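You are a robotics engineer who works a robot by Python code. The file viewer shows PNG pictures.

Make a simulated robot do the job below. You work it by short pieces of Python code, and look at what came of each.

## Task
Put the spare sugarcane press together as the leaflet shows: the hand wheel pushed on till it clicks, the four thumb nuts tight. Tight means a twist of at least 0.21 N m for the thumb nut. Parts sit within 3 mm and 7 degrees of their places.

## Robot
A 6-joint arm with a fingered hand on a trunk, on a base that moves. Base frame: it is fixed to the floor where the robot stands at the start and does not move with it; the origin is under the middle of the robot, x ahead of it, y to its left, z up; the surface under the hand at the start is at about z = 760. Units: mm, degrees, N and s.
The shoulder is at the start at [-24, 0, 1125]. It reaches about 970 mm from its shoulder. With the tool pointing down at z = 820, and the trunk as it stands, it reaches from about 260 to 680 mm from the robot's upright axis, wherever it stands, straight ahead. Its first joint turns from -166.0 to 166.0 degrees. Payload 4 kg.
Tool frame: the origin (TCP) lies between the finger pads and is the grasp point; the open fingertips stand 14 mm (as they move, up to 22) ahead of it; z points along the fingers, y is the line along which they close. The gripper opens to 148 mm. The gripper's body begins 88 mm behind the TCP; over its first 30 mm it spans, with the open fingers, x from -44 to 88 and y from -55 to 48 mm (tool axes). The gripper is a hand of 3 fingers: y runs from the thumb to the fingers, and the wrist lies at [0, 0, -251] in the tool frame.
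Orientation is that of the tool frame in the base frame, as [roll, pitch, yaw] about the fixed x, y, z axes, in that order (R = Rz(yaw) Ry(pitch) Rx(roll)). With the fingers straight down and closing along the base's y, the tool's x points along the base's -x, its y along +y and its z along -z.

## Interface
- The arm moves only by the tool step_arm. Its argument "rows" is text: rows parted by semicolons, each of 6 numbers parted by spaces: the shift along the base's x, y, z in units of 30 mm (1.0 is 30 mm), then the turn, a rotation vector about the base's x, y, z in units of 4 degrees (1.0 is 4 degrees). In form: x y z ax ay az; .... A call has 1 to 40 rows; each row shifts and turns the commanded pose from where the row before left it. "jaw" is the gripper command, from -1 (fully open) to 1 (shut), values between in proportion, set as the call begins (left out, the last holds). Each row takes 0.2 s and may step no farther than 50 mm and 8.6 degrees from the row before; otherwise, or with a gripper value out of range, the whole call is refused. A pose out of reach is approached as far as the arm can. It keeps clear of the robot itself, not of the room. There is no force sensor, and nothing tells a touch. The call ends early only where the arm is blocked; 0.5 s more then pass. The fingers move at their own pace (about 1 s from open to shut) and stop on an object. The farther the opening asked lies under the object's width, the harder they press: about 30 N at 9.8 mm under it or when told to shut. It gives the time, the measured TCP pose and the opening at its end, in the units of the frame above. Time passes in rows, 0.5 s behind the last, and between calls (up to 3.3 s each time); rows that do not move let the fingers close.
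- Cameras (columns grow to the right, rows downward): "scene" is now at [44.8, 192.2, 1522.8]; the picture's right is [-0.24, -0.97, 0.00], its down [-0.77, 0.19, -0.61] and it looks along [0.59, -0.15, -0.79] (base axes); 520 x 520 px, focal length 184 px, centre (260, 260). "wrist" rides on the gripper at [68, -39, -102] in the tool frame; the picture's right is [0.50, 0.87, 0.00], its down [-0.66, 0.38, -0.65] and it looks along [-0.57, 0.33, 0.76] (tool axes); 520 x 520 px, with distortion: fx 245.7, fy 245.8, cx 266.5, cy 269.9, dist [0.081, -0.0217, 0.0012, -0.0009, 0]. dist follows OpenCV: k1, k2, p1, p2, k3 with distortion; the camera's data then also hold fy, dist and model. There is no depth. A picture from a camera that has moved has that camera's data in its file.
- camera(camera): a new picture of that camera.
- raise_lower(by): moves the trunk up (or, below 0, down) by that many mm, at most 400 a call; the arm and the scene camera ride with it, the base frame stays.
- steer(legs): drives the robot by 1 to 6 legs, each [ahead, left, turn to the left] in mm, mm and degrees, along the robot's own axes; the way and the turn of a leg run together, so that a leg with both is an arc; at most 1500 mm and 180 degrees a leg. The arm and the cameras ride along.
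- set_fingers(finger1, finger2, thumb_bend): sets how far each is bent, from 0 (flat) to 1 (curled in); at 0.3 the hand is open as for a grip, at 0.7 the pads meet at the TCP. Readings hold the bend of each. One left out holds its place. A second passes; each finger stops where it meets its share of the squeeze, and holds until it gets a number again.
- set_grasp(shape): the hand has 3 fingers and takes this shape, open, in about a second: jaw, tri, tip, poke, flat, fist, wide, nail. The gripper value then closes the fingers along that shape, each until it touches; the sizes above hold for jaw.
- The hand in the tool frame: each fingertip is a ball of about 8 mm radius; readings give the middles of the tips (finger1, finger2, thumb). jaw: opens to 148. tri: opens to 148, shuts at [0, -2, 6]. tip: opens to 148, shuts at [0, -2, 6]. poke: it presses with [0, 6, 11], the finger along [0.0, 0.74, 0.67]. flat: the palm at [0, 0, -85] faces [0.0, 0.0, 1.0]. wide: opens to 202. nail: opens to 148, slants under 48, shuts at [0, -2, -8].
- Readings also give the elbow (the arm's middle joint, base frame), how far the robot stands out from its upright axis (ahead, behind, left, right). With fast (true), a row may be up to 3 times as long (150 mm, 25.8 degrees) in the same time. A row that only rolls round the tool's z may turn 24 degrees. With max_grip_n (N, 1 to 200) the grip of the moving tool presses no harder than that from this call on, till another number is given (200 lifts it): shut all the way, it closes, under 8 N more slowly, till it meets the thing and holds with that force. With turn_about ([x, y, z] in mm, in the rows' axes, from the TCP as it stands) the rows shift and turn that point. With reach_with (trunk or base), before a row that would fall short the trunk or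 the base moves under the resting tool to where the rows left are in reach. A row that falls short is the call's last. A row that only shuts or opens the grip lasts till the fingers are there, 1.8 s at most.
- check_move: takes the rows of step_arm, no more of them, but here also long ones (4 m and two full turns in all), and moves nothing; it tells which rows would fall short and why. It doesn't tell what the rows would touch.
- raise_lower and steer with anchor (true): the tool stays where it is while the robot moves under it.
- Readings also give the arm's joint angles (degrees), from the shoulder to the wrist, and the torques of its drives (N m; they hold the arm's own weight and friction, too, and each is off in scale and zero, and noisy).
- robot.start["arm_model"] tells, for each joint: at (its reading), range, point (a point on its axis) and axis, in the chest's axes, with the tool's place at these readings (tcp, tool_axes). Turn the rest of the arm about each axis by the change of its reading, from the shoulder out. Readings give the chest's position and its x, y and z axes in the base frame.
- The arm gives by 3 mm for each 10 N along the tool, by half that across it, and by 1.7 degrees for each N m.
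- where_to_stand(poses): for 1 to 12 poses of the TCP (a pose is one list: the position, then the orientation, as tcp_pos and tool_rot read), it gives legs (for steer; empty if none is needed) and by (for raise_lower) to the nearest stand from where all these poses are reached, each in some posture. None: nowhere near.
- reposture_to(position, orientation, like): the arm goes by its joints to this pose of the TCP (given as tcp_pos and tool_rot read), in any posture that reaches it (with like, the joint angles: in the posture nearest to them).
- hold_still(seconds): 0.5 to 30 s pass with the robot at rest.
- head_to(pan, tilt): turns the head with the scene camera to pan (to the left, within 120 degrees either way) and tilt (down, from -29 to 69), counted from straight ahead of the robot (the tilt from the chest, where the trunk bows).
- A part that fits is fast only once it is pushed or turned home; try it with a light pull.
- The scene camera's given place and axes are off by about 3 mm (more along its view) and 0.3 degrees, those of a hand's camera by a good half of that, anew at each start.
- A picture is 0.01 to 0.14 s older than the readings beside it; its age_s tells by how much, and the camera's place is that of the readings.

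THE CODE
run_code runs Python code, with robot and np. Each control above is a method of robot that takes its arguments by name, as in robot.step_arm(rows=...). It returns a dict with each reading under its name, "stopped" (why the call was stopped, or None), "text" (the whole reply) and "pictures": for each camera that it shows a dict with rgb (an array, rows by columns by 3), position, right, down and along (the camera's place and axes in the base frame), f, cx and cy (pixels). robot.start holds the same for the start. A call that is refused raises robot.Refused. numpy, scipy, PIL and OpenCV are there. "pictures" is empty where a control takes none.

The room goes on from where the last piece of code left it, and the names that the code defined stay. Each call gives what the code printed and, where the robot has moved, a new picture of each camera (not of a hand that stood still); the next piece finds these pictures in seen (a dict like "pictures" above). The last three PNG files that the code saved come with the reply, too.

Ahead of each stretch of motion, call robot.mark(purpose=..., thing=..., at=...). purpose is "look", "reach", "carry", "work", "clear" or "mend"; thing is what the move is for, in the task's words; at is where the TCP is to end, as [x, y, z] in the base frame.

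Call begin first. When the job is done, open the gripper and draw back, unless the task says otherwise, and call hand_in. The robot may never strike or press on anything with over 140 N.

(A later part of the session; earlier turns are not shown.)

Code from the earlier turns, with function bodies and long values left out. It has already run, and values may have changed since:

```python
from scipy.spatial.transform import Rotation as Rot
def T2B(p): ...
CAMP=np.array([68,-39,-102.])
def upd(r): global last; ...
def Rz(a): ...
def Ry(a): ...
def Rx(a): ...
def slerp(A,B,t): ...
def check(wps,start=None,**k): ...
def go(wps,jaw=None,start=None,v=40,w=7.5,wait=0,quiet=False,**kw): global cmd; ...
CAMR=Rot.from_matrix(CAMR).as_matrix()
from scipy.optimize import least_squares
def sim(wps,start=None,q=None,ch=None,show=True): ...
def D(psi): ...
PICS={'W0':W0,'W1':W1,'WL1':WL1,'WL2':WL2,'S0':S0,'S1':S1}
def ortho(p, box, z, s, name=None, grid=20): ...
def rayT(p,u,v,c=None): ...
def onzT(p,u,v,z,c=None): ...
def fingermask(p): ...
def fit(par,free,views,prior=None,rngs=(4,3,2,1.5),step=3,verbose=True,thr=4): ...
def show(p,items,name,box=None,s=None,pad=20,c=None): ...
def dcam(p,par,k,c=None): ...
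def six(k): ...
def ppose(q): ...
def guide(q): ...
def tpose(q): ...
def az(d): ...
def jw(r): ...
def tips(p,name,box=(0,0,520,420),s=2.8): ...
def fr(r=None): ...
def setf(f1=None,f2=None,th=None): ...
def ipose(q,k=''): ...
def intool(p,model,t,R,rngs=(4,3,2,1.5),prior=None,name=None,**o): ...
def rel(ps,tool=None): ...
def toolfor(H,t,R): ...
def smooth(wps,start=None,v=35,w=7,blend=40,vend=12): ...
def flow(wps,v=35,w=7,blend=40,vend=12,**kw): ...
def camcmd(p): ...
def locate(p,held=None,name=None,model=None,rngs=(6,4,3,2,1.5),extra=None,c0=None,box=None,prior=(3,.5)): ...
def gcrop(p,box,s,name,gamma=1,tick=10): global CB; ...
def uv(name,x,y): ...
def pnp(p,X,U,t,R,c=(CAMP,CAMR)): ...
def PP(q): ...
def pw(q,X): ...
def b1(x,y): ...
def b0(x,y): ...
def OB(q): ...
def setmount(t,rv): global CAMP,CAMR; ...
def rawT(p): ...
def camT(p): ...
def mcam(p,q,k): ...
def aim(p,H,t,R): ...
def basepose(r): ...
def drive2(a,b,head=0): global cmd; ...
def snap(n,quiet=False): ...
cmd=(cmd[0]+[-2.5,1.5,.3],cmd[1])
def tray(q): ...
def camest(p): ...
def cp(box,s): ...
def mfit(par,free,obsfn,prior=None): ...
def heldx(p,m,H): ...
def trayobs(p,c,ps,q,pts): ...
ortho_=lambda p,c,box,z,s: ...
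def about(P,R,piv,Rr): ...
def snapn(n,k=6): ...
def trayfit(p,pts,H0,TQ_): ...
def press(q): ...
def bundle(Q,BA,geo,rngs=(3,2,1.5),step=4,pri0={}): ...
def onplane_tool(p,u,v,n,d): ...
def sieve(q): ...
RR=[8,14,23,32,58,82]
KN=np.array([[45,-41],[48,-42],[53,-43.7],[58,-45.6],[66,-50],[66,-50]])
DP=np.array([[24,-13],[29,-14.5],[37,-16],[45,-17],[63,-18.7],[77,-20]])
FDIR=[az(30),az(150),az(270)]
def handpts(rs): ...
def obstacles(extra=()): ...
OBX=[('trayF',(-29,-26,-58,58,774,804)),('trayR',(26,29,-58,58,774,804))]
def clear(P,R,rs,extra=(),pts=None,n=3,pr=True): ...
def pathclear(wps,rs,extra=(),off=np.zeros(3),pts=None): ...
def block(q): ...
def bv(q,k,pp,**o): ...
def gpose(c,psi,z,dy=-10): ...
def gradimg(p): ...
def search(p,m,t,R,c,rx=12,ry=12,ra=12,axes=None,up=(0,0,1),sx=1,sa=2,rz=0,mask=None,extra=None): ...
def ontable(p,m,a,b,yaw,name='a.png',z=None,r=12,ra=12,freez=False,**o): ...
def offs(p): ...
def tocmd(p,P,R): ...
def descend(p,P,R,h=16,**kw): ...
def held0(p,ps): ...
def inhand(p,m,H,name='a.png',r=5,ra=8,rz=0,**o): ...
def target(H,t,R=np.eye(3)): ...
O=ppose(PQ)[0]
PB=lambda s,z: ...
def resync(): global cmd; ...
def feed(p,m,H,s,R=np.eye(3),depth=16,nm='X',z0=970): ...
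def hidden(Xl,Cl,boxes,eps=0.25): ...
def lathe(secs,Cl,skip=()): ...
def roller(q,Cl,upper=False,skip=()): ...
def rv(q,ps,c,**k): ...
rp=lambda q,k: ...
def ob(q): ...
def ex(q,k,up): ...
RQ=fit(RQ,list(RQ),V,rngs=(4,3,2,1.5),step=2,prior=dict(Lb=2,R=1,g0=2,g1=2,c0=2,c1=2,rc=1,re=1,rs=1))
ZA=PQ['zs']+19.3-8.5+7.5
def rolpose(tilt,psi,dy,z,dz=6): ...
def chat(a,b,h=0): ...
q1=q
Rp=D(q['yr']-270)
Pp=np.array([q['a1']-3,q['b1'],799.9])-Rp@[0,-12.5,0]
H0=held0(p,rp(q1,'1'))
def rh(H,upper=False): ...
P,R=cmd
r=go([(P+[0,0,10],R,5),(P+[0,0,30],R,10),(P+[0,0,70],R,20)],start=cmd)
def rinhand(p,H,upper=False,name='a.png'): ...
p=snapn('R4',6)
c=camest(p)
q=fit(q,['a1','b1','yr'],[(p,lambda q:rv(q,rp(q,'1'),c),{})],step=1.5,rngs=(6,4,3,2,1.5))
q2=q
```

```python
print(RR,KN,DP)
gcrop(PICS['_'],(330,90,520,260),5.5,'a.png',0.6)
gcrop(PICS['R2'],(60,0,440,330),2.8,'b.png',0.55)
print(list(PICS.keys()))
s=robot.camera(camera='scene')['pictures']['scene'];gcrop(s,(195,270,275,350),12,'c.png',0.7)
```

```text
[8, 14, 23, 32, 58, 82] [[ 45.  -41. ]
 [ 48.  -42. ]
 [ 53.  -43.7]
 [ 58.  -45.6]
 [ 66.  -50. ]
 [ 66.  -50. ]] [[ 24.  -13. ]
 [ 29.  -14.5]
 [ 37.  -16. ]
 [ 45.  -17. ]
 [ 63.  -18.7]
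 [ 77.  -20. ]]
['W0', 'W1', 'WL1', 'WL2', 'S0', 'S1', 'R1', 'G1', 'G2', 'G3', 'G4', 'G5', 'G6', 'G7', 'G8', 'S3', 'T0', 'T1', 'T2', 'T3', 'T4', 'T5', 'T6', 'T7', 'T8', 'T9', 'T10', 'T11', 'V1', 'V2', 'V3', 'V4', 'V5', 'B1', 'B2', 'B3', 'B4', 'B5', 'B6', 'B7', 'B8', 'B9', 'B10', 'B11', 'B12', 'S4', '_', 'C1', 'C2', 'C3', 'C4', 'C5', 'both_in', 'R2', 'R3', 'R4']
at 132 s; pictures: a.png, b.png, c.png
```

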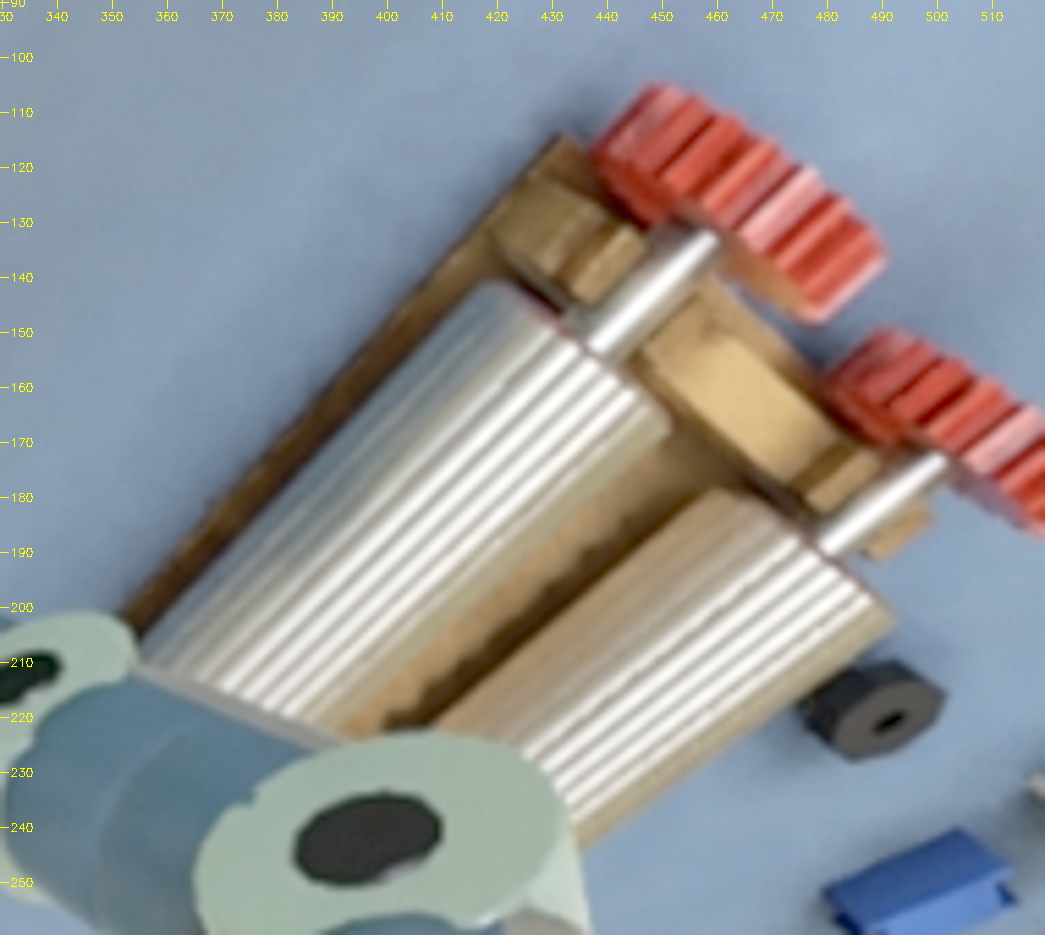

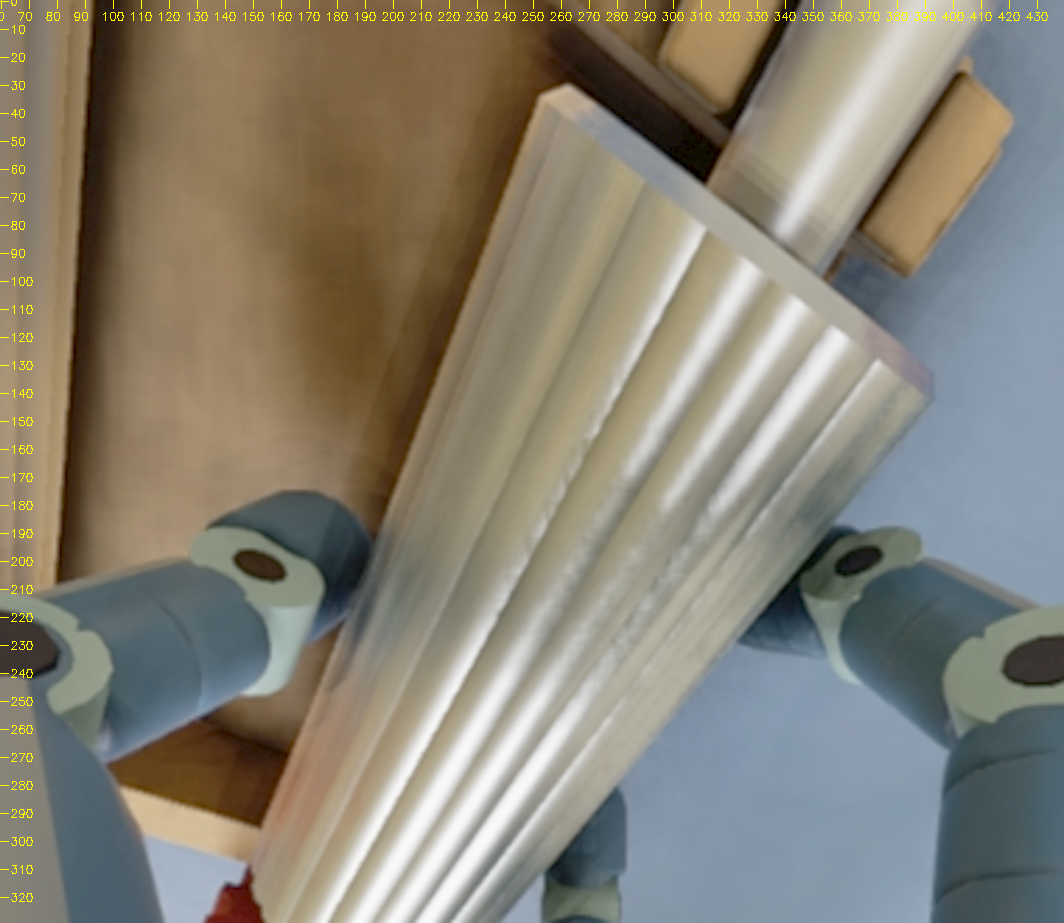

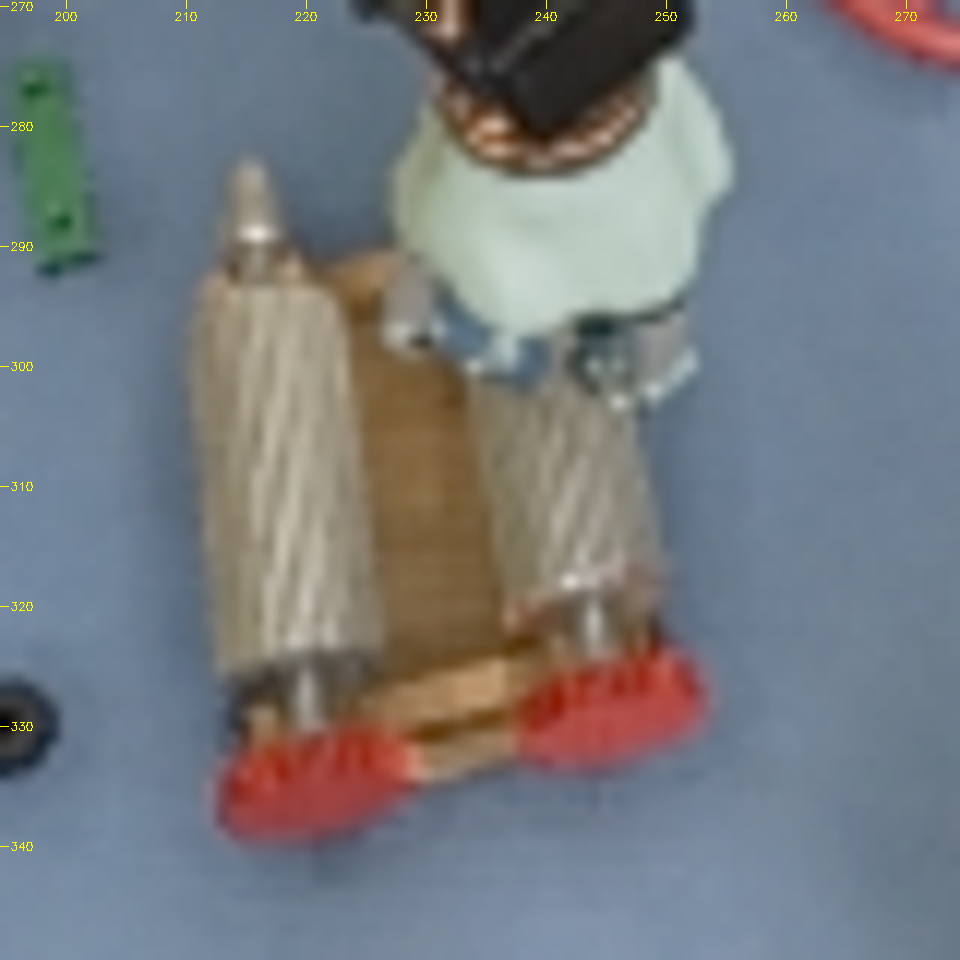

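```python
p=PICS['R2'];c=camest(p)
for u in [(104,281),(150,295)]: print('top',onzT(p,*u,792.6,c))
for u in [(131,255),(160,268)]: print([onzT(p,*u,z,c).round(1).tolist() for z in (765,769,773)])
p=PICS['_'];c=camest(p)
for u in [(350,201),(431,114),(419,130),(431,122),(459,141),(480,158)]: print(u,[onzT(p,*u,z,c).round(1).tolist() for z in (762.7,769)])
# finger contact model for a cylinder along tool x
def fchain(r_,u,thin=True):
    kn=[np.interp(r_,RR,KN[:,i]) for i in (0,1)];dp=[np.interp(r_,RR,DP[:,i]) for i in (0,1)]
    ch=[(r_,6,8),(dp[0],dp[1],8.5),(kn[0],kn[1],10),(41,-90,12)];o=[]
    for i in range(3):
        for t in np.linspace(0,1,15):
            c=np.array(ch[i])*(1-t)+np.array(ch[i+1])*t;o.append(np.r_[u*c[0]+[0,0,c[1]],c[2],i+t])
    return np.array(o)
def contact(y,z,Rr=27):
    out=[]
    for k in (0,2):
        for r_ in np.arange(80,7,-.25):
            h=fchain(r_,FDIR[k]);d=np.hypot(h[:,1]-y,h[:,2]-z)-h[:,3]-Rr
            if d.min()<0: j=d.argmin();out.append((r_,round(h[j,4],2),round(float(np.degrees(np.arctan2(h[j,2]-z,abs(h[j,1]-y)))),0)));break
    return out
for z in (-2,-8,-14,-20,-26,-32,-40):
    print(z,[(y,contact(y,z)) for y in (-9,-13,-17)])
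```

```text
top [573.84  62.99 792.6 ]
top [574.04  37.27 792.6 ]
[[573.9, 59.0, 765.0], [577.9, 58.2, 769.0], [581.9, 57.3, 773.0]]
[[571.4, 39.3, 765.0], [575.5, 39.1, 769.0], [579.6, 38.8, 773.0]]
(350, 201) [[691.2, -16.3, 762.7], [689.7, -20.2, 769.0]]
(431, 114) [[552.5, -14.0, 762.7], [553.3, -17.9, 769.0]]
(419, 130) [[571.3, -11.0, 762.7], [571.9, -15.0, 769.0]]
(431, 122) [[557.8, -5.7, 762.7], [558.6, -9.8, 769.0]]
(459, 141) [[552.7, 48.7, 762.7], [553.6, 43.7, 769.0]]
(480, 158) [[550.7, 97.0, 762.7], [551.6, 91.2, 769.0]]
-2 [(-9, [(np.float64(50.5), np.float64(0.14), 7.0), (np.float64(43.0), np.float64(0.0), 13.0)]), (-13, [(np.float64(42.0), np.float64(0.07), 10.0), (np.float64(47.0), np.float64(0.0), 13.0)]), (-17, [(np.float64(34.0), np.float64(0.0), 13.0), (np.float64(51.0), np.float64(0.0), 13.0)])]
-8 [(-9, [(np.float64(48.5), np.float64(0.36), 9.0), (np.float64(41.0), np.float64(0.0), 24.0)]), (-13, [(np.float64(39.5), np.float64(0.29), 12.0), (np.float64(45.0), np.float64(0.07), 21.0)]), (-17, [(np.float64(31.0), np.float64(0.21), 15.0), (np.float64(49.25), np.float64(0.14), 18.0)])]
-14 [(-9, [(np.float64(46.5), np.float64(0.57), 10.0), (np.float64(38.25), np.float64(0.21), 25.0)]), (-13, [(np.float64(36.5), np.float64(0.5), 14.0), (np.float64(42.75), np.float64(0.29), 22.0)]), (-17, [(np.float64(27.5), np.float64(0.5), 14.0), (np.float64(47.25), np.float64(0.36), 19.0)])]
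-20 [(-9, [(np.float64(43.75), np.float64(0.86), 9.0), (np.float64(35.0), np.float64(0.43), 27.0)]), (-13, [(np.float64(33.0), np.float64(0.79), 13.0), (np.float64(39.75), np.float64(0.5), 24.0)]), (-17, [(np.float64(23.75), np.float64(0.71), 17.0), (np.float64(44.75), np.float64(0.57), 21.0)])]
-26 [(-9, [(np.float64(41.5), np.float64(1.14), 7.0), (np.float64(31.25), np.float64(0.64), 29.0)]), (-13, [(np.float64(29.25), np.float64(1.07), 12.0), (np.float64(36.5), np.float64(0.71), 26.0)]), (-17, [(np.float64(19.25), np.float64(1.07), 14.0), (np.float64(41.75), np.float64(0.79), 22.0)])]
-32 [(-9, [(np.float64(39.0), np.float64(1.36), 6.0), (np.float64(27.5), np.float64(0.93), 29.0)]), (-13, [(np.float64(26.25), np.float64(1.29), 12.0), (np.float64(32.25), np.float64(1.07), 21.0)]), (-17, [(np.float64(15.0), np.float64(1.29), 15.0), (np.float64(38.75), np.float64(1.14), 17.0)])]
-40 [(-9, [(np.float64(34.25), np.float64(1.57), 10.0), (np.float64(22.25), np.float64(1.29), 27.0)]), (-13, [(np.float64(20.75), np.float64(1.57), 14.0), (np.float64(27.75), np.float64(1.29), 25.0)]), (-17, [(np.float64(34.0), np.float64(1.36), 20.0)])]
at 132 s; pictures: none, as the robot has not moved
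```

```python
print(OBX,ZA)
for dx in (6,10):
  for dz in (-10,-14):
    for tilt in (30,35,40,45,50,55):
        out=[]
        for rs in ((36,36,42),(52,52,54)):
            best=(99,)
            for z in np.arange(ZA,1040,6):
                P,R=rolpose(tilt,-270,(dx,-13),z,dz)
                hp=handpts(rs);X=hp[:,:3]@R.T+P-O
                for nm,b in obstacles():
                    lo=np.minimum(b[0::2],b[1::2]);hi=np.maximum(b[0::2],b[1::2]);e=np.maximum(lo-X,X-hi)
                    d=np.linalg.norm(np.maximum(e,0),axis=1)+np.minimum(e.max(1),0)-hp[:,3];k=d.argmin()
                    if d[k]<best[0]: best=(round(float(d[k]),1),nm,['tip','mid','prox','body','cam'][int(hp[k,4])],int(z),X[k].round(0).tolist())
            out.append(best)
        print(dx,dz,tilt,out)
```

```text
[('tray', (-29, 29, -58, 58, 774, 804)), ('knob', (-7, 7, -7, 7, 800, 821))] 864.2035891668427
6 -10 30 [(1.5, 'gwall', 'tip', 882, [-35.0, -26.0, 884.0]), (-5.4, 'guide', 'tip', 876, [-42.0, -40.0, 882.0])]
6 -10 35 [(1.8, 'gwall', 'tip', 876, [-35.0, -26.0, 881.0]), (-4.7, 'guide', 'tip', 870, [-42.0, -40.0, 880.0])]
6 -10 40 [(2.4, 'gwall', 'tip', 900, [-35.0, -26.0, 908.0]), (-3.7, 'guide', 'tip', 870, [-41.0, -40.0, 883.0])]
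6 -10 45 [(1.3, 'knob', 'tip', 864, [10.0, 6.0, 831.0]), (-2.4, 'guide', 'tip', 864, [-39.0, -40.0, 881.0])]
6 -10 50 [(0.1, 'knob', 'tip', 864, [7.0, 6.0, 831.0]), (-1.4, 'knob', 'tip', 864, [15.0, 6.0, 821.0])]
6 -10 55 [(-0.5, 'knob', 'tip', 864, [4.0, 6.0, 830.0]), (-5.2, 'knob', 'tip', 864, [11.0, 6.0, 820.0])]
6 -14 30 [(-0.5, 'gwall', 'tip', 882, [-37.0, -26.0, 881.0]), (-7.4, 'guide', 'tip', 882, [-44.0, -40.0, 885.0])]
6 -14 35 [(-0.5, 'gwall', 'tip', 882, [-37.0, -26.0, 884.0]), (-7.0, 'guide', 'tip', 876, [-44.0, -40.0, 883.0])]
6 -14 40 [(-0.5, 'knob', 'tip', 864, [11.0, 6.0, 829.0]), (-6.3, 'guide', 'tip', 870, [-43.0, -40.0, 880.0])]
6 -14 45 [(-2.0, 'knob', 'tip', 864, [7.0, 6.0, 828.0]), (-5.2, 'guide', 'tip', 870, [-42.0, -40.0, 884.0])]
6 -14 50 [(-2.5, 'knob', 'tip', 864, [4.0, 6.0, 828.0]), (-4.5, 'knob', 'tip', 864, [12.0, 6.0, 819.0])]
6 -14 55 [(-2.8, 'knob', 'tip', 864, [1.0, 6.0, 828.0]), (-8.5, 'knob', 'tip', 864, [8.0, 6.0, 818.0])]
10 -10 30 [(-0.7, 'post', 'mid', 912, [-19.0, 61.0, 965.0]), (-5.4, 'guide', 'tip', 876, [-42.0, -36.0, 882.0])]
10 -10 35 [(-0.6, 'post', 'mid', 912, [-14.0, 61.0, 966.0]), (-4.9, 'post', 'mid', 906, [-15.0, 66.0, 964.0])]
10 -10 40 [(0.9, 'post', 'mid', 912, [-9.0, 61.0, 967.0]), (-3.7, 'guide', 'tip', 870, [-41.0, -36.0, 883.0])]
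10 -10 45 [(1.7, 'knob', 'tip', 864, [10.0, 10.0, 831.0]), (-2.4, 'guide', 'tip', 864, [-39.0, -36.0, 881.0])]
10 -10 50 [(0.5, 'knob', 'tip', 864, [7.0, 10.0, 831.0]), (-0.9, 'knob', 'tip', 864, [15.0, 10.0, 821.0])]
10 -10 55 [(0.0, 'knob', 'tip', 864, [4.0, 10.0, 830.0]), (-4.3, 'knob', 'tip', 864, [11.0, 10.0, 820.0])]
10 -14 30 [(-0.7, 'post', 'mid', 918, [-21.0, 61.0, 967.0]), (-7.4, 'guide', 'tip', 882, [-44.0, -36.0, 885.0])]
10 -14 35 [(-0.7, 'post', 'mid', 912, [-16.0, 61.0, 963.0]), (-7.0, 'guide', 'tip', 876, [-44.0, -36.0, 883.0])]
10 -14 40 [(-0.2, 'gwall', 'tip', 876, [-37.0, -22.0, 881.0]), (-6.3, 'guide', 'tip', 870, [-43.0, -36.0, 880.0])]
10 -14 45 [(-1.4, 'knob', 'tip', 864, [7.0, 10.0, 828.0]), (-5.2, 'guide', 'tip', 870, [-42.0, -36.0, 884.0])]
10 -14 50 [(-1.9, 'knob', 'tip', 864, [4.0, 10.0, 828.0]), (-3.9, 'guide', 'tip', 864, [-41.0, -36.0, 882.0])]
10 -14 55 [(-2.1, 'knob', 'tip', 864, [1.0, 10.0, 828.0]), (-6.3, 'knob', 'tip', 864, [8.0, 10.0, 818.0])]
at 132 s; pictures: none, as the robot has not moved
```

```python
def clr(poses,rs,extra=(),n=5):
    best={}
    hp=handpts(rs)
    for P,R in poses:
        X=hp[:,:3]@R.T+P-O
        for nm,b in obstacles(extra):
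            lo=np.minimum(b[0::2],b[1::2]);hi=np.maximum(b[0::2],b[1::2]);e=np.maximum(lo-X,X-hi)
            d=np.linalg.norm(np.maximum(e,0),axis=1)+np.minimum(e.max(1),0)-hp[:,3]
            for j in range(5):
                dd=d[hp[:,4]==j].min();key=nm+'/'+['tip','mid','prox','body','cam'][j]
                best[key]=min(best.get(key,99),round(float(dd),1))
    return sorted(best.items(),key=lambda x:x[1])[:n]
for dx in (6,9):
  for dz,rs in ((-10,(35,35,43)),(-13,(33,33,42))):
    for tilt in (20,25,30,35,40):
        print(dx,dz,tilt,clr([rolpose(tilt,-270,(dx,-13),z,dz) for z in np.arange(ZA,1040,4)],rs,n=6))
```

```text
6 -10 20 [('post/cam', -7.0), ('gwall/tip', 2.2), ('guide/tip', 2.2), ('post/mid', 3.6), ('post/prox', 3.6), ('stud/cam', 3.6)]
6 -10 25 [('post/cam', -1.4), ('gwall/tip', 1.9), ('guide/tip', 1.9), ('post/mid', 3.6), ('post/prox', 3.6), ('guide/mid', 6.0)]
6 -10 30 [('gwall/tip', 1.9), ('guide/tip', 1.9), ('post/mid', 3.6), ('post/prox', 3.6), ('post/cam', 4.5), ('shelf/tip', 6.1)]
6 -10 35 [('gwall/tip', 2.2), ('guide/tip', 2.2), ('post/mid', 3.6), ('post/prox', 3.6), ('knob/tip', 5.9), ('shelf/tip', 6.4)]
6 -10 40 [('gwall/tip', 2.8), ('guide/tip', 2.8), ('knob/tip', 3.2), ('post/mid', 4.7), ('post/prox', 4.7), ('shelf/tip', 7.0)]
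6 -13 20 [('post/cam', -7.6), ('gwall/tip', 2.1), ('guide/tip', 2.1), ('stud/cam', 2.6), ('guide/mid', 3.7), ('post/mid', 4.1)]
6 -13 25 [('post/cam', -2.6), ('gwall/tip', 1.6), ('guide/tip', 1.6), ('post/mid', 4.1), ('post/prox', 4.1), ('guide/mid', 5.2)]
6 -13 30 [('gwall/tip', 1.3), ('guide/tip', 1.3), ('post/cam', 3.0), ('post/mid', 4.1), ('post/prox', 4.1), ('shelf/tip', 5.5)]
6 -13 35 [('gwall/tip', 1.3), ('guide/tip', 1.3), ('knob/tip', 2.9), ('post/mid', 4.1), ('post/prox', 4.1), ('shelf/tip', 5.5)]
6 -13 40 [('knob/tip', 0.5), ('gwall/tip', 1.6), ('guide/tip', 1.6), ('post/mid', 4.6), ('post/prox', 4.6), ('shelf/tip', 5.8)]
9 -10 20 [('post/cam', -4.4), ('post/mid', 0.6), ('post/prox', 0.6), ('gwall/tip', 2.2), ('guide/tip', 2.2), ('stud/mid', 3.1)]
9 -10 25 [('post/cam', -0.1), ('post/mid', 0.6), ('post/prox', 0.6), ('gwall/tip', 1.9), ('guide/tip', 1.9), ('stud/mid', 3.8)]
9 -10 30 [('post/mid', 0.6), ('post/prox', 0.6), ('gwall/tip', 1.9), ('guide/tip', 1.9), ('post/cam', 5.3), ('stud/mid', 5.7)]
9 -10 35 [('post/mid', 0.6), ('post/prox', 0.6), ('gwall/tip', 2.2), ('guide/tip', 2.2), ('knob/tip', 6.0), ('shelf/tip', 6.4)]
9 -10 40 [('post/mid', 2.0), ('post/prox', 2.0), ('gwall/tip', 2.8), ('guide/tip', 2.8), ('knob/tip', 3.4), ('shelf/tip', 7.0)]
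9 -13 20 [('post/cam', -4.7), ('post/mid', 1.1), ('post/prox', 1.1), ('gwall/tip', 2.1), ('guide/tip', 2.1), ('stud/mid', 3.6)]
9 -13 25 [('post/cam', -1.1), ('post/mid', 1.1), ('post/prox', 1.1), ('gwall/tip', 1.6), ('guide/tip', 1.6), ('stud/mid', 4.0)]
9 -13 30 [('post/mid', 1.1), ('post/prox', 1.1), ('guide/tip', 1.3), ('gwall/tip', 1.4), ('post/cam', 3.9), ('stud/mid', 5.5)]
9 -13 35 [('post/mid', 1.1), ('post/prox', 1.1), ('guide/tip', 1.3), ('gwall/tip', 1.4), ('knob/tip', 3.0), ('shelf/tip', 5.5)]
9 -13 40 [('knob/tip', 0.7), ('guide/tip', 1.6), ('gwall/tip', 1.7), ('post/mid', 1.8), ('post/prox', 1.8), ('shelf/tip', 5.8)]
at 132 s; pictures: none, as the robot has not moved
```

```python
p=PICS['R4']
Rp=D(q2['yr']-270);Pp=np.array([q2['a1']-7,q2['b1'],800.4-11.5])-Rp@[0,-14,0]
Pg,Rg=tocmd(p,Pp,Rp);Pg[2]=Pp[2]-0.5
robot.mark(purpose='mend',thing='lower roller',at=T2B(Pp).tolist())
r=go([(np.r_[Pg[:2],852],Rg,4),(Pg+[0,0,16],Rg,16),(Pg,Rg,8)],start=cmd,jaw=jw(57),max_grip_n=200);print(r['stopped'],fr(),r['joint torques'])
p=snapn('R5',3);print(held0(p,rp(q2,'1'))[0])
r=go([(cmd[0],cmd[1])],start=cmd,jaw=1,wait=3);print(fr(),r['fingertips'],r['joint torques'])
p=snapn('R6',4)
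H0=held0(p,rp(q2,'1'));print(H0[0])
H=rinhand(p,H0)
```

```text
t 134.5 tcpT [640.84  -5.17 788.7 ] rotT [179.8  -0.   -0.3] w 97.4 J [-23.4, 38.4, 0.0, 118.9, -11.6, 16.0, 124.5] base [ 276.86 -175.46] 16.6 chest [ 222.28 -173.28 1130.  ] [-275.0, 42.0]
  err [0.46 1.06 0.3 ] [-0.68 -0.34  0.06]
None [[57.33  5.9 ]
 [57.26  5.8 ]
 [56.7   5.8 ]] [-0.33, -19.57, 2.36, -2.31, -0.12, -0.24, -0.07]
R5 cam-cmd [2.12 0.62 0.05] [-0.63, -0.56, 0.25] read-cmd [0.46 1.06 0.3 ] fk-cmd [0.17 1.49 0.63] mean [0.58 1.06 0.32]
[  7.08 -14.82 -11.68]
t 137.8 tcpT [641.02  -5.64 788.1 ] rotT [179.9   0.   -0.3] w 43.8 J [-23.3, 38.4, 0.0, 119.0, -11.6, 15.9, 124.3] base [ 276.83 -175.55] 16.6 chest [ 222.36 -173.72 1130.  ] [-275.0, 42.0]
  err [ 0.63  0.59 -0.3 ] [-0.58 -0.34  0.06]
[[18.2   8.6 ]
 [20.86  8.2 ]
 [46.41  6.  ]] [[14.5, 11.0, 8.6], [-16.7, 12.5, 8.2], [0.8, -46.4, 6.0]] [-2.6, -20.14, 1.87, -4.08, 0.15, -0.87, -0.13]
R6 cam-cmd [-0.01 -0.51  0.65] [-0.44, -0.36, 0.17] read-cmd [ 0.63  0.59 -0.3 ] fk-cmd [-0.    0.28  0.43] mean [-0.13  0.12  0.26]
[  7.74 -15.8  -11.73]
x=-0.75(0.02) y=0.01(0.03) z=-1.09(0.05) u=-0.01(0.05) w=0.00(0.03) | n [552] rms 0.30
a.png box [0, 0, 520, 520] s 2
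H [6.99, -15.79, -12.81] axis [-1.0, -0.001, 0.0018]
at 138 s; pictures: scene, wrist, a.png
```

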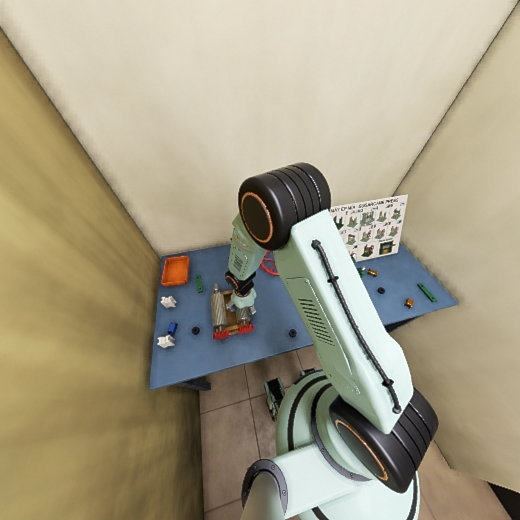

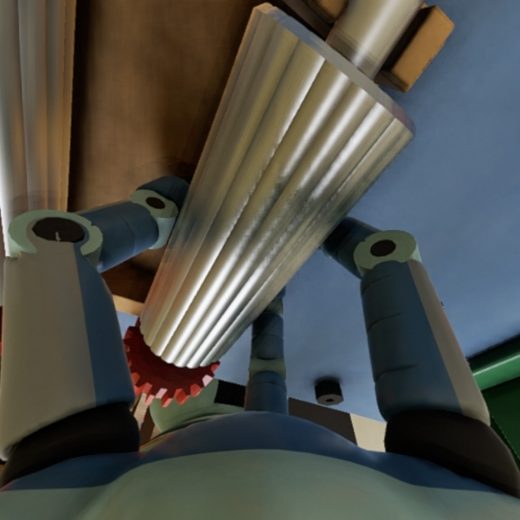

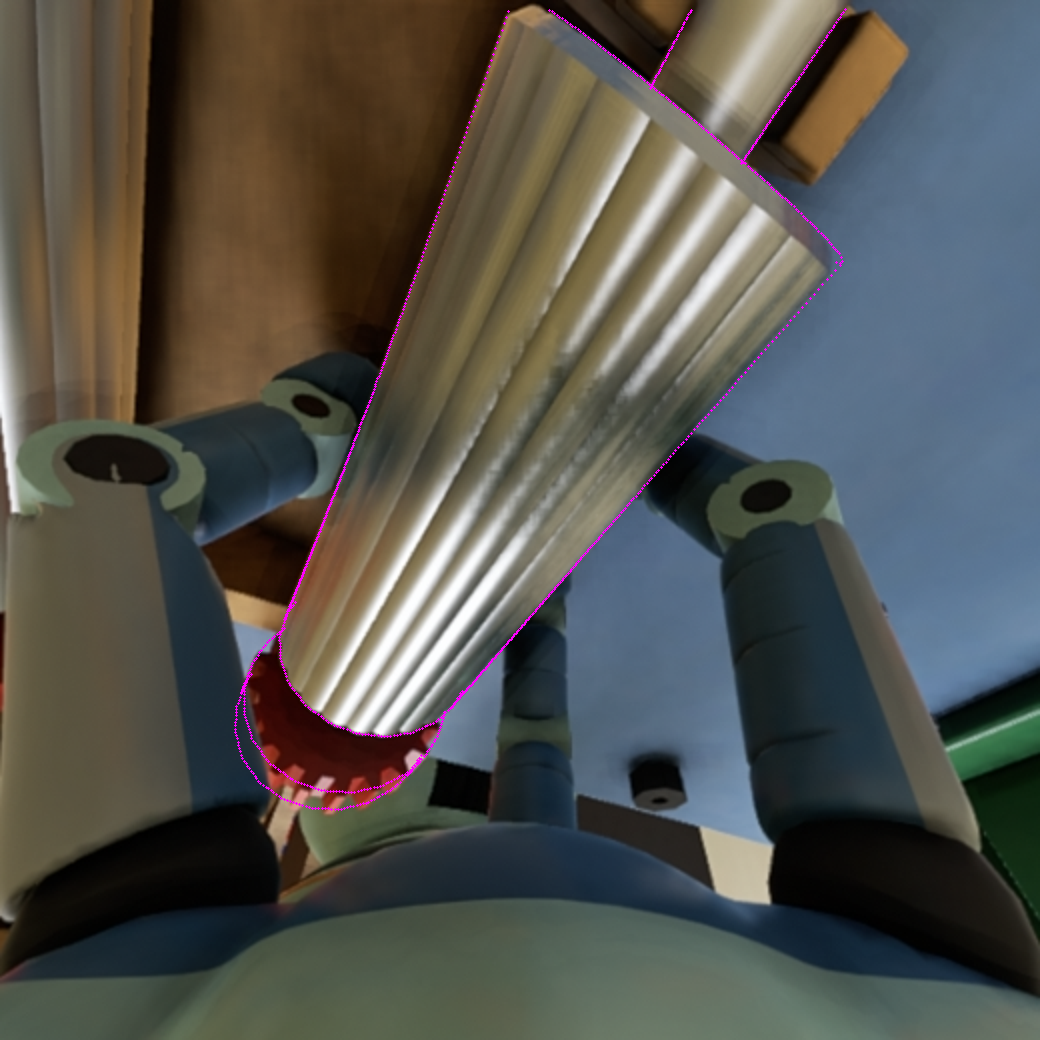

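```python
robot.mark(purpose='carry',thing='lower roller',at=T2B(O+[0,0,866]).tolist())
P,R=cmd
r=go([(P+[0,0,18],R,3)],start=cmd);print(r['stopped'],fr(),r['fingertips'],r['joint torques'])
p=snapn('R7',4)
H7=rinhand(p,H)
print(upd(robot.hold_still(seconds=0.5))['fingertips'] if False else '')
```

```text
t 139.5 tcpT [641.66  -5.94 805.1 ] rotT [179.5   0.   -0.3] w 40.1 J [-23.6, 35.9, 0.0, 119.3, -11.4, 18.3, 124.2] base [ 276.86 -175.46] 16.6 chest [ 222.63 -173.18 1130.  ] [-275.0, 42.0]
  err [ 1.27  0.29 -1.3 ] [-0.98 -0.34  0.06]
None [[12.94  3.5 ]
 [11.09  4.8 ]
 [45.2   6.  ]] [[7.7, 10.4, 3.5], [-2.9, 10.7, 4.8], [-0.3, -45.2, 6.0]] [-0.72, -23.93, 2.08, -4.72, -0.19, -0.44, 0.01]
R7 cam-cmd [ 2.31  1.97 -0.49] [-0.97, -0.44, 0.28] read-cmd [ 1.27  0.29 -1.3 ] fk-cmd [1.18 0.85 0.05] mean [ 1.26  1.04 -0.58]
x=1.98(0.02) y=-1.18(0.03) z=0.92(0.05) u=-2.29(0.05) w=0.99(0.03) | n [566] rms 0.32
a.png box [0, 0, 520, 520] s 2
H [8.98, -16.96, -11.89] axis [-0.999, 0.0165, 0.0416]
at 140 s; pictures: scene, wrist, a.png
```

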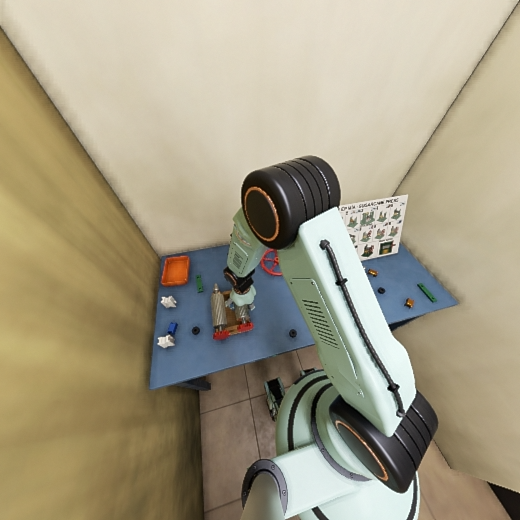

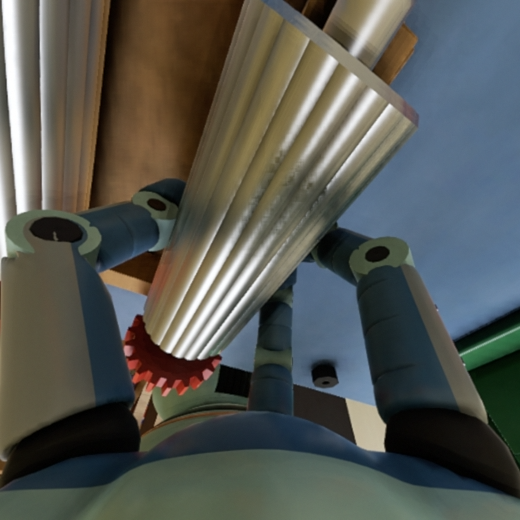

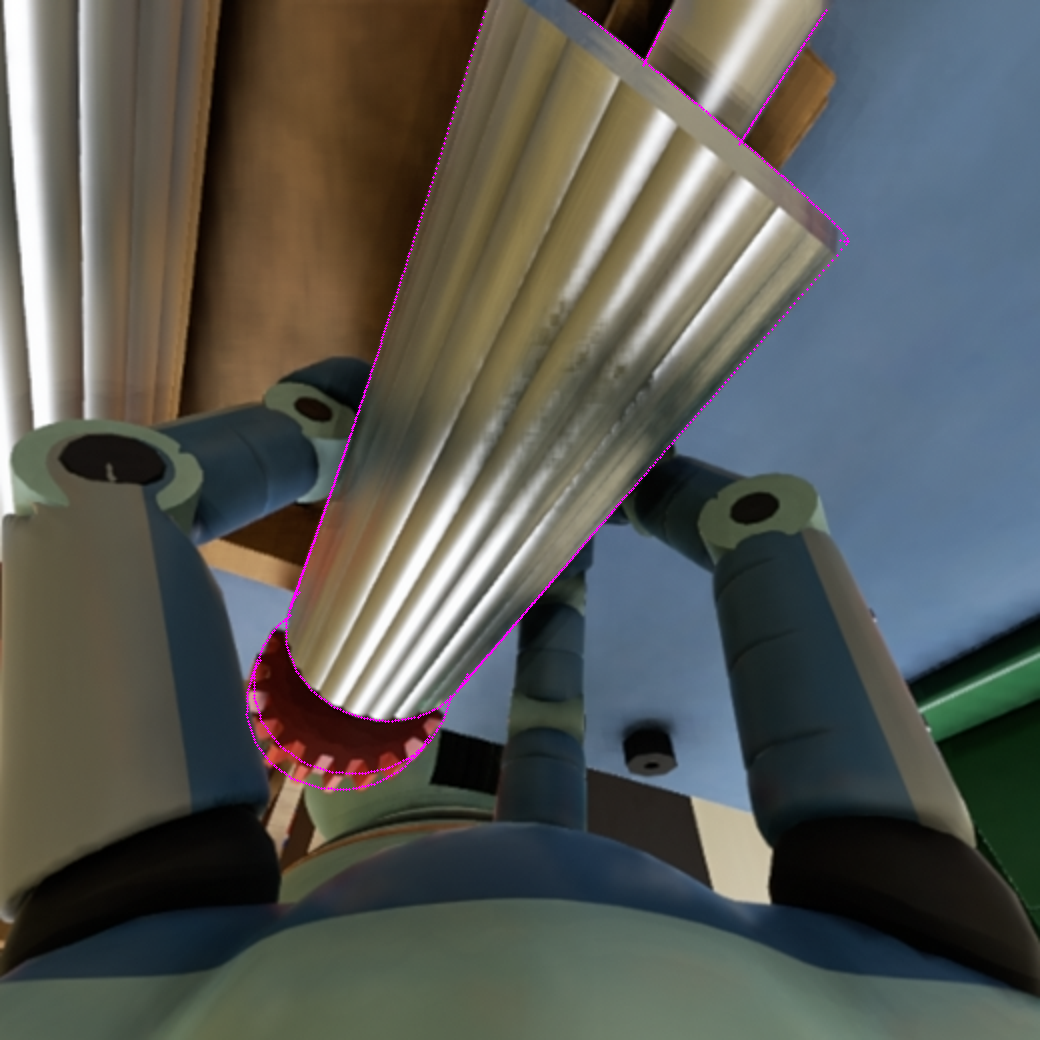

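```python
p=snapn('R8',4)
H8=rinhand(p,H7,name=None)
r=robot.camera(camera='wrist');print(r.keys(), r.get('t'))
p=snapn('R9',8)
H8=rinhand(p,H8)
```

```text
R8 cam-cmd [ 2.31  1.97 -0.49] [-0.97, -0.44, 0.28] read-cmd [ 1.27  0.29 -1.3 ] fk-cmd [1.18 0.85 0.05] mean [ 1.26  1.04 -0.58]
x=-0.00(0.02) y=0.00(0.03) z=0.01(0.05) u=0.00(0.06) w=0.01(0.03) | n [566] rms 0.32
H [8.98, -16.96, -11.88] axis [-0.999, 0.0166, 0.0415]
dict_keys(['stopped', 'text', 'taken', 'pictures']) None
R9 cam-cmd [ 2.31  1.97 -0.49] [-0.97, -0.44, 0.28] read-cmd [ 1.27  0.29 -1.3 ] fk-cmd [1.18 0.85 0.05] mean [ 1.26  1.04 -0.58]
x=-0.00(0.02) y=-0.00(0.03) z=0.00(0.05) u=0.00(0.06) w=0.00(0.03) | n [565] rms 0.32
a.png box [0, 0, 520, 520] s 2
H [8.98, -16.96, -11.87] axis [-0.999, 0.0166, 0.0415]
at 140 s; pictures: a.png
```

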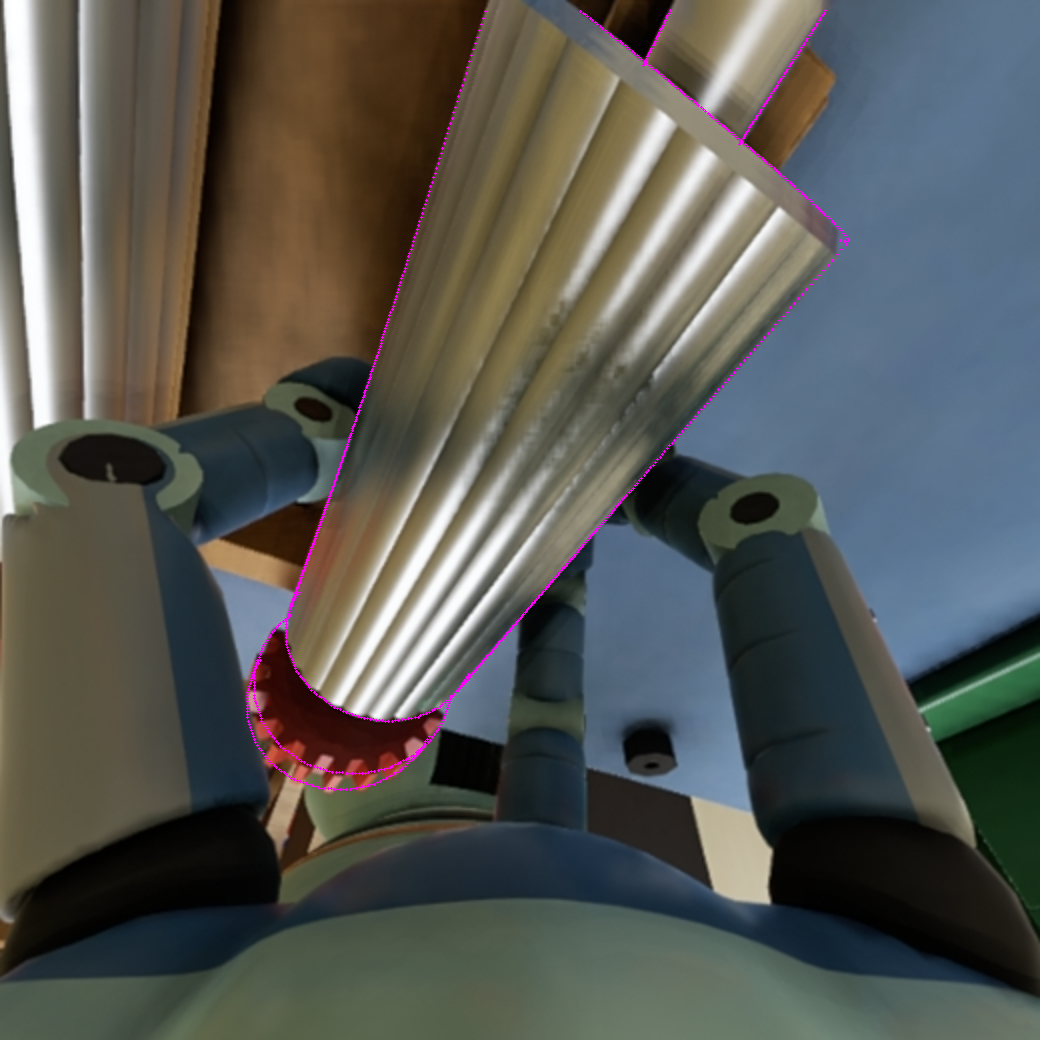

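```python
def rolR(H,tilt):
    R0=Ry(tilt)@D(-270);ax=R0@H[1][:,1];v=np.cross(ax,[0,1,0]);Rr=Rot.from_rotvec(v/max(np.linalg.norm(v),1e-9)*np.arcsin(np.linalg.norm(v))).as_matrix()
    return Rr@R0@H[1]
H=H8
for tilt in (28,33,38):
    Rm=rolR(H,tilt)
    print(tilt,clr([target(H,(0,0,z),Rm) for z in np.arange(ZA,1040,4)],(20,20,45),n=7))
Rm=rolR(H,33)
Pt,Rt=target(H,(0,0,1035),Rm)
P,R=cmd
wps=[(P+[0,0,70],R),(np.array([640,-110,1010.]),slerp(R,Rt,.55)),(Pt+[0,110,8],slerp(R,Rt,.95)),(Pt,Rt)]
qq=sim(wps+[target(H,(0,0,z),Rm) for z in (970,900,ZA)],start=cmd)
check(wps+[target(H,(0,0,ZA),Rm)],start=cmd)
# lowest clearance of the roller itself on the way
def rolclr(wps,H,upper=False):
    secs=[(27,-65.3,65.3),(7.8,-128 if upper else -95.4,92),(30.5,92,104.8)];pts=[]
    for r_,y0,y1 in secs:
        for y in np.linspace(y0,y1,12):
            for t in np.arange(0,6.28,.4): pts.append([r_*np.cos(t),y,r_*np.sin(t),0,0])
    pts=np.array(pts);pts[:,:3]=pts[:,:3]@H[1].T+H[0]
    pathclear(wps,None,pts=pts)
S=smooth(wps,cmd,25,5);print(len(S));rolclr(S,H);pathclear(S,(20,20,45))
```

```text
28 [('post/cam', -4.6), ('guide/tip', 3.8), ('gwall/tip', 5.3), ('stud/cam', 6.5), ('guide/mid', 6.8), ('gwall/mid', 6.9), ('post/mid', 7.8)]
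33 [('post/cam', 0.8), ('guide/tip', 3.7), ('gwall/tip', 5.3), ('knob/tip', 5.6), ('post/mid', 7.8), ('post/prox', 7.8), ('shelf/tip', 7.9)]
38 [('knob/tip', 3.2), ('guide/tip', 3.8), ('gwall/tip', 5.5), ('post/cam', 6.0), ('shelf/tip', 8.0), ('post/mid', 8.1), ('post/prox', 8.1)]
[640.38  -6.23 876.4 ] [-23.41  25.9  120.69  -5.45  26.63 118.21] 
[ 640. -110. 1010.] [-11.14  17.7  106.71  -3.29  67.67 152.39] 
[ 611.96 -245.26 1042.52] [  9.01  19.5  101.7   -2.72  82.8  168.49] 
[ 611.96 -355.26 1034.52] [ 21.76  25.33  94.47  -7.01  84.79 161.7 ] 
[ 611.96 -355.26  969.52] [ 21.41  30.98  96.94  -7.03  76.76 163.  ] 
[ 611.96 -355.26  899.52] [ 21.04  38.23  97.51  -7.16  69.04 164.29] 
[ 611.96 -355.26  863.73] [ 20.86  42.31  96.97  -7.27  65.54 164.91] 
every row is in reach
fingertips at the last pose, as now bent (base frame): [[679.0, -173.0, 866.0], [676.0, -163.0, 866.0], [721.0, -154.0, 834.0]]
28
min clearance [(14.4, [619.0, -210.0, 1034.0]), (20.1, [616.0, -228.0, 1038.0])]
min clearance [(11.5, [612.0, -294.0, 1039.0]), (16.7, [612.0, -270.0, 1040.0])]
at 140 s; pictures: scene, wrist
```

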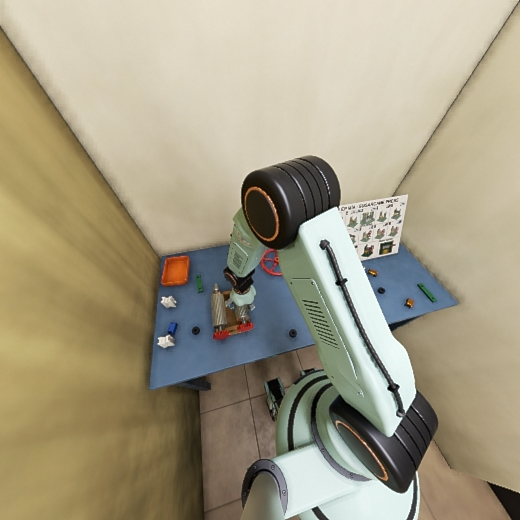

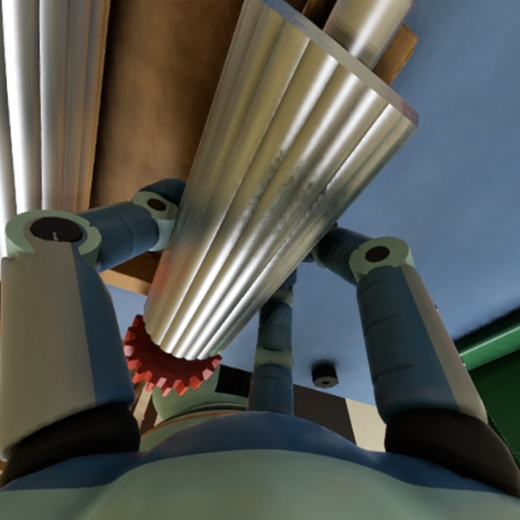

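```python
Rm=rolR(H,37);Pt,Rt=target(H,(0,0,1035),Rm)
P,R=cmd
wps=[(P+[0,0,70],R),(np.array([630,-135,1035.]),slerp(R,Rt,.68))]
sim(wps,start=cmd)
r=flow(wps,v=22,w=4.5,vend=7);print(r['stopped'],r['fingertips'],r['joint torques'])
p=snapn('R10',3);H10=rinhand(p,H)
```

```text
[640.38  -6.23 876.4 ] [-23.41  25.9  120.69  -5.45  26.63 118.21] 
[ 630. -135. 1035.] [ -7.52  18.49 102.71  -2.54  77.91 159.87] 
t 144.4 tcpT [ 631.62 -134.06 1033.9 ] rotT [153.3   7.9 -62.8] w 37.3 J [-8.0, 19.2, 0.0, 101.9, -2.9, 79.0, 160.1] base [ 276.86 -175.46] 16.6 chest [ 223.45 -173.22 1130.  ] [-275.0, 42.0]
  err [ 1.62  0.94 -1.1 ] [-0.54  0.99  0.49]
None [[5.7, 5.2, 2.0], [-2.8, 4.4, 4.6], [-0.2, -39.5, 3.9]] [0.06, -22.41, 1.88, -8.31, -0.17, 1.38, -0.15]
R10 cam-cmd [ 2.3   1.46 -0.02] [-0.46, 0.83, 0.5] read-cmd [ 1.62  0.94 -1.1 ] fk-cmd [1.15 1.68 0.01] mean [ 1.36  1.36 -0.37]
x=-0.57(0.05) y=1.58(0.07) z=0.98(0.12) u=-0.94(0.10) w=0.56(0.09) | n [274] rms 0.38
a.png box [0, 0, 520, 520] s 2
H [8.41, -15.38, -10.89] axis [-0.998, 0.0264, 0.0578]
at 144 s; pictures: scene, wrist, a.png
```

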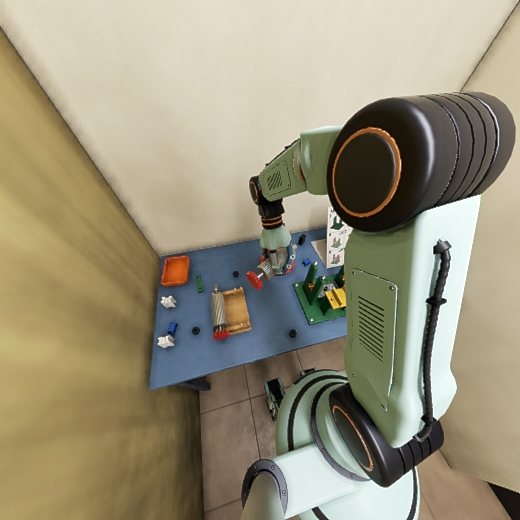

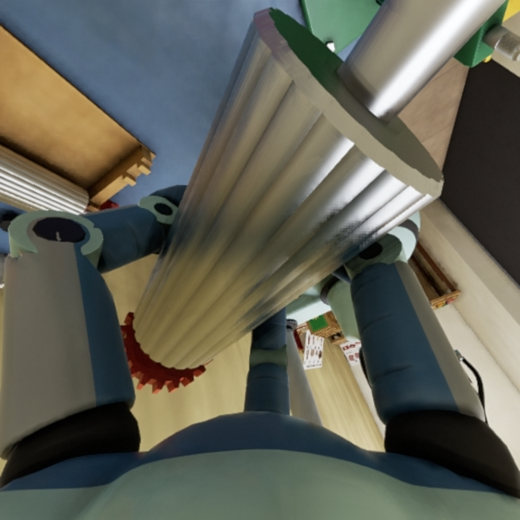

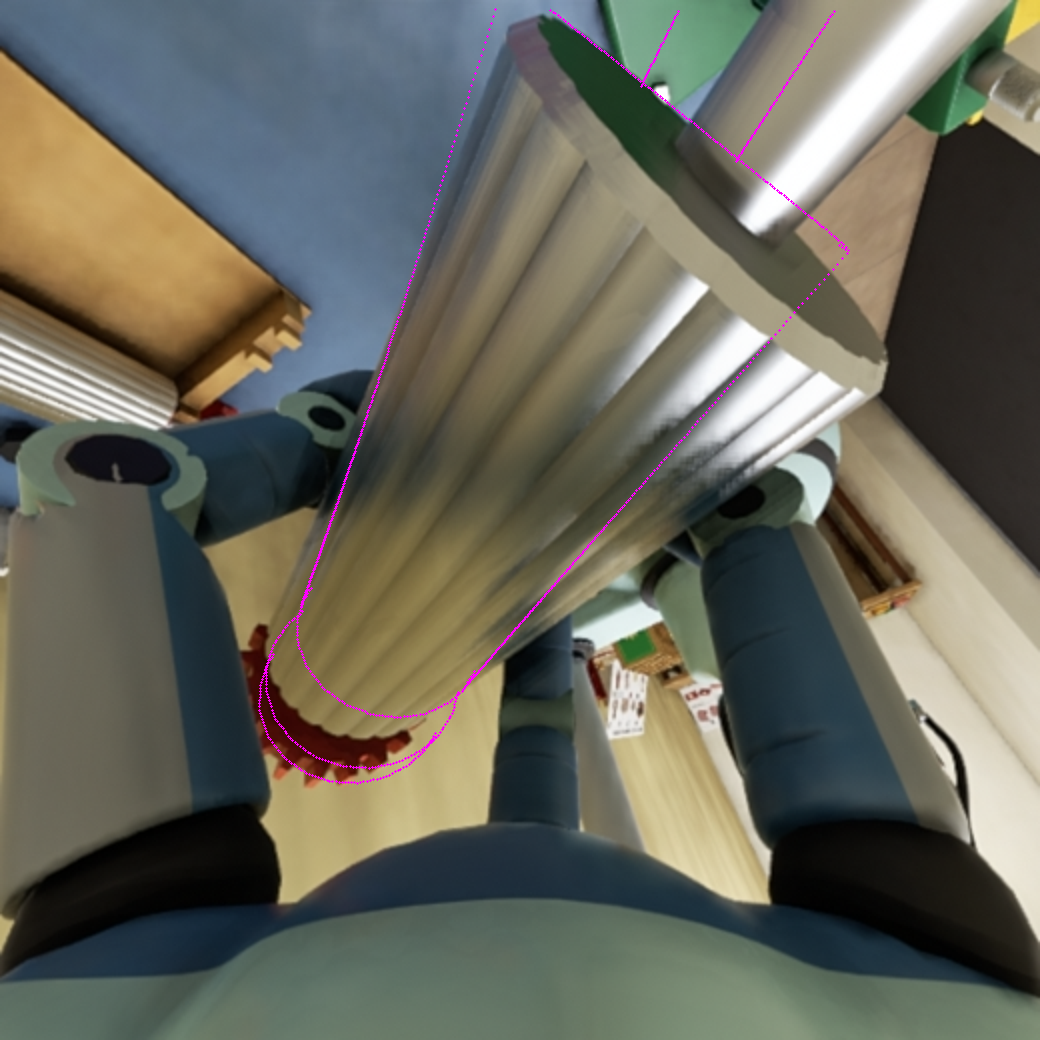

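```python
p=snapn('R11',4)
def rfit_pts(p,H,side,near=(),far=(),shaft=(),upper=False):
    c=(CAMP,CAMR)
    def ray(u): 
        a=rayT(p,u[0],u[1],c);a=a[1] if isinstance(a,tuple) else a;return a/np.linalg.norm(a)
    def HH(x): return (H[0]+x[:3],H[1]@Rx(x[3])@Rz(x[4]))
    def f(x):
        t,R=HH(x);C=R.T@(CAMP-t);o=[]
        for us,rr in ((side,27),(shaft,7.8)):
            for u in us:
                d=R.T@ray(u);n=np.cross(d,[0,1,0]);n/=np.linalg.norm(n);o.append(abs(n@C)-rr)
        for us,y in ((near,-65.3),(far,65.3)):
            for u in us:
                cir=np.c_[27*np.cos(np.arange(0,6.29,.02)),np.full(315,y),27*np.sin(np.arange(0,6.29,.02))]-C;d=R.T@ray(u)
                o.append(np.linalg.norm(np.cross(cir,d),axis=1).min())
        return np.r_[o,x*.01]
    s=least_squares(f,np.zeros(5),diff_step=1e-3,x_scale=1);print(s.x,s.fun.round(1));return HH(s.x)
print(rayT(p,100,100,(CAMP,CAMR)))
Hn=rfit_pts(p,H,side=[(250,25),(200,150),(140,300),(430,208),(360,255),(250,338)],near=[(270,8),(441,178),(300,70),(370,150)],far=[(175,368),(145,355)],shaft=[(380,8),(345,62),(480,25),(410,105)])
H11=rinhand(p,Hn)
print(np.degrees(np.arcsin(H11[1][:,1])))
```

```text
R11 cam-cmd [ 2.3   1.46 -0.02] [-0.46, 0.83, 0.5] read-cmd [ 1.62  0.94 -1.1 ] fk-cmd [1.15 1.68 0.01] mean [ 1.36  1.36 -0.37]
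(array([  66.3 ,  -36.75, -102.7 ]), array([-0.34, -0.35,  0.87]))
[ -4.13   1.1  -12.64  -7.97  -2.78] [-0.2  0.3  0.4  0.2 -0.2  1.5  0.2  0.1 -0.5  0.2  0.1  0.7  0.7  0.2  1.1  0.2 -0.   0.  -0.1 -0.1 -0. ]
x=0.10(0.02) y=0.10(0.04) z=1.47(0.06) u=-1.35(0.03) w=0.45(0.03) | n [729] rms 0.33
a.png box [0, 0, 520, 520] s 2
H [4.94, -15.76, -23.05] axis [-0.9789, -0.0238, 0.2028]
[-78.22  -1.36  11.7 ]
at 144 s; pictures: a.png
```

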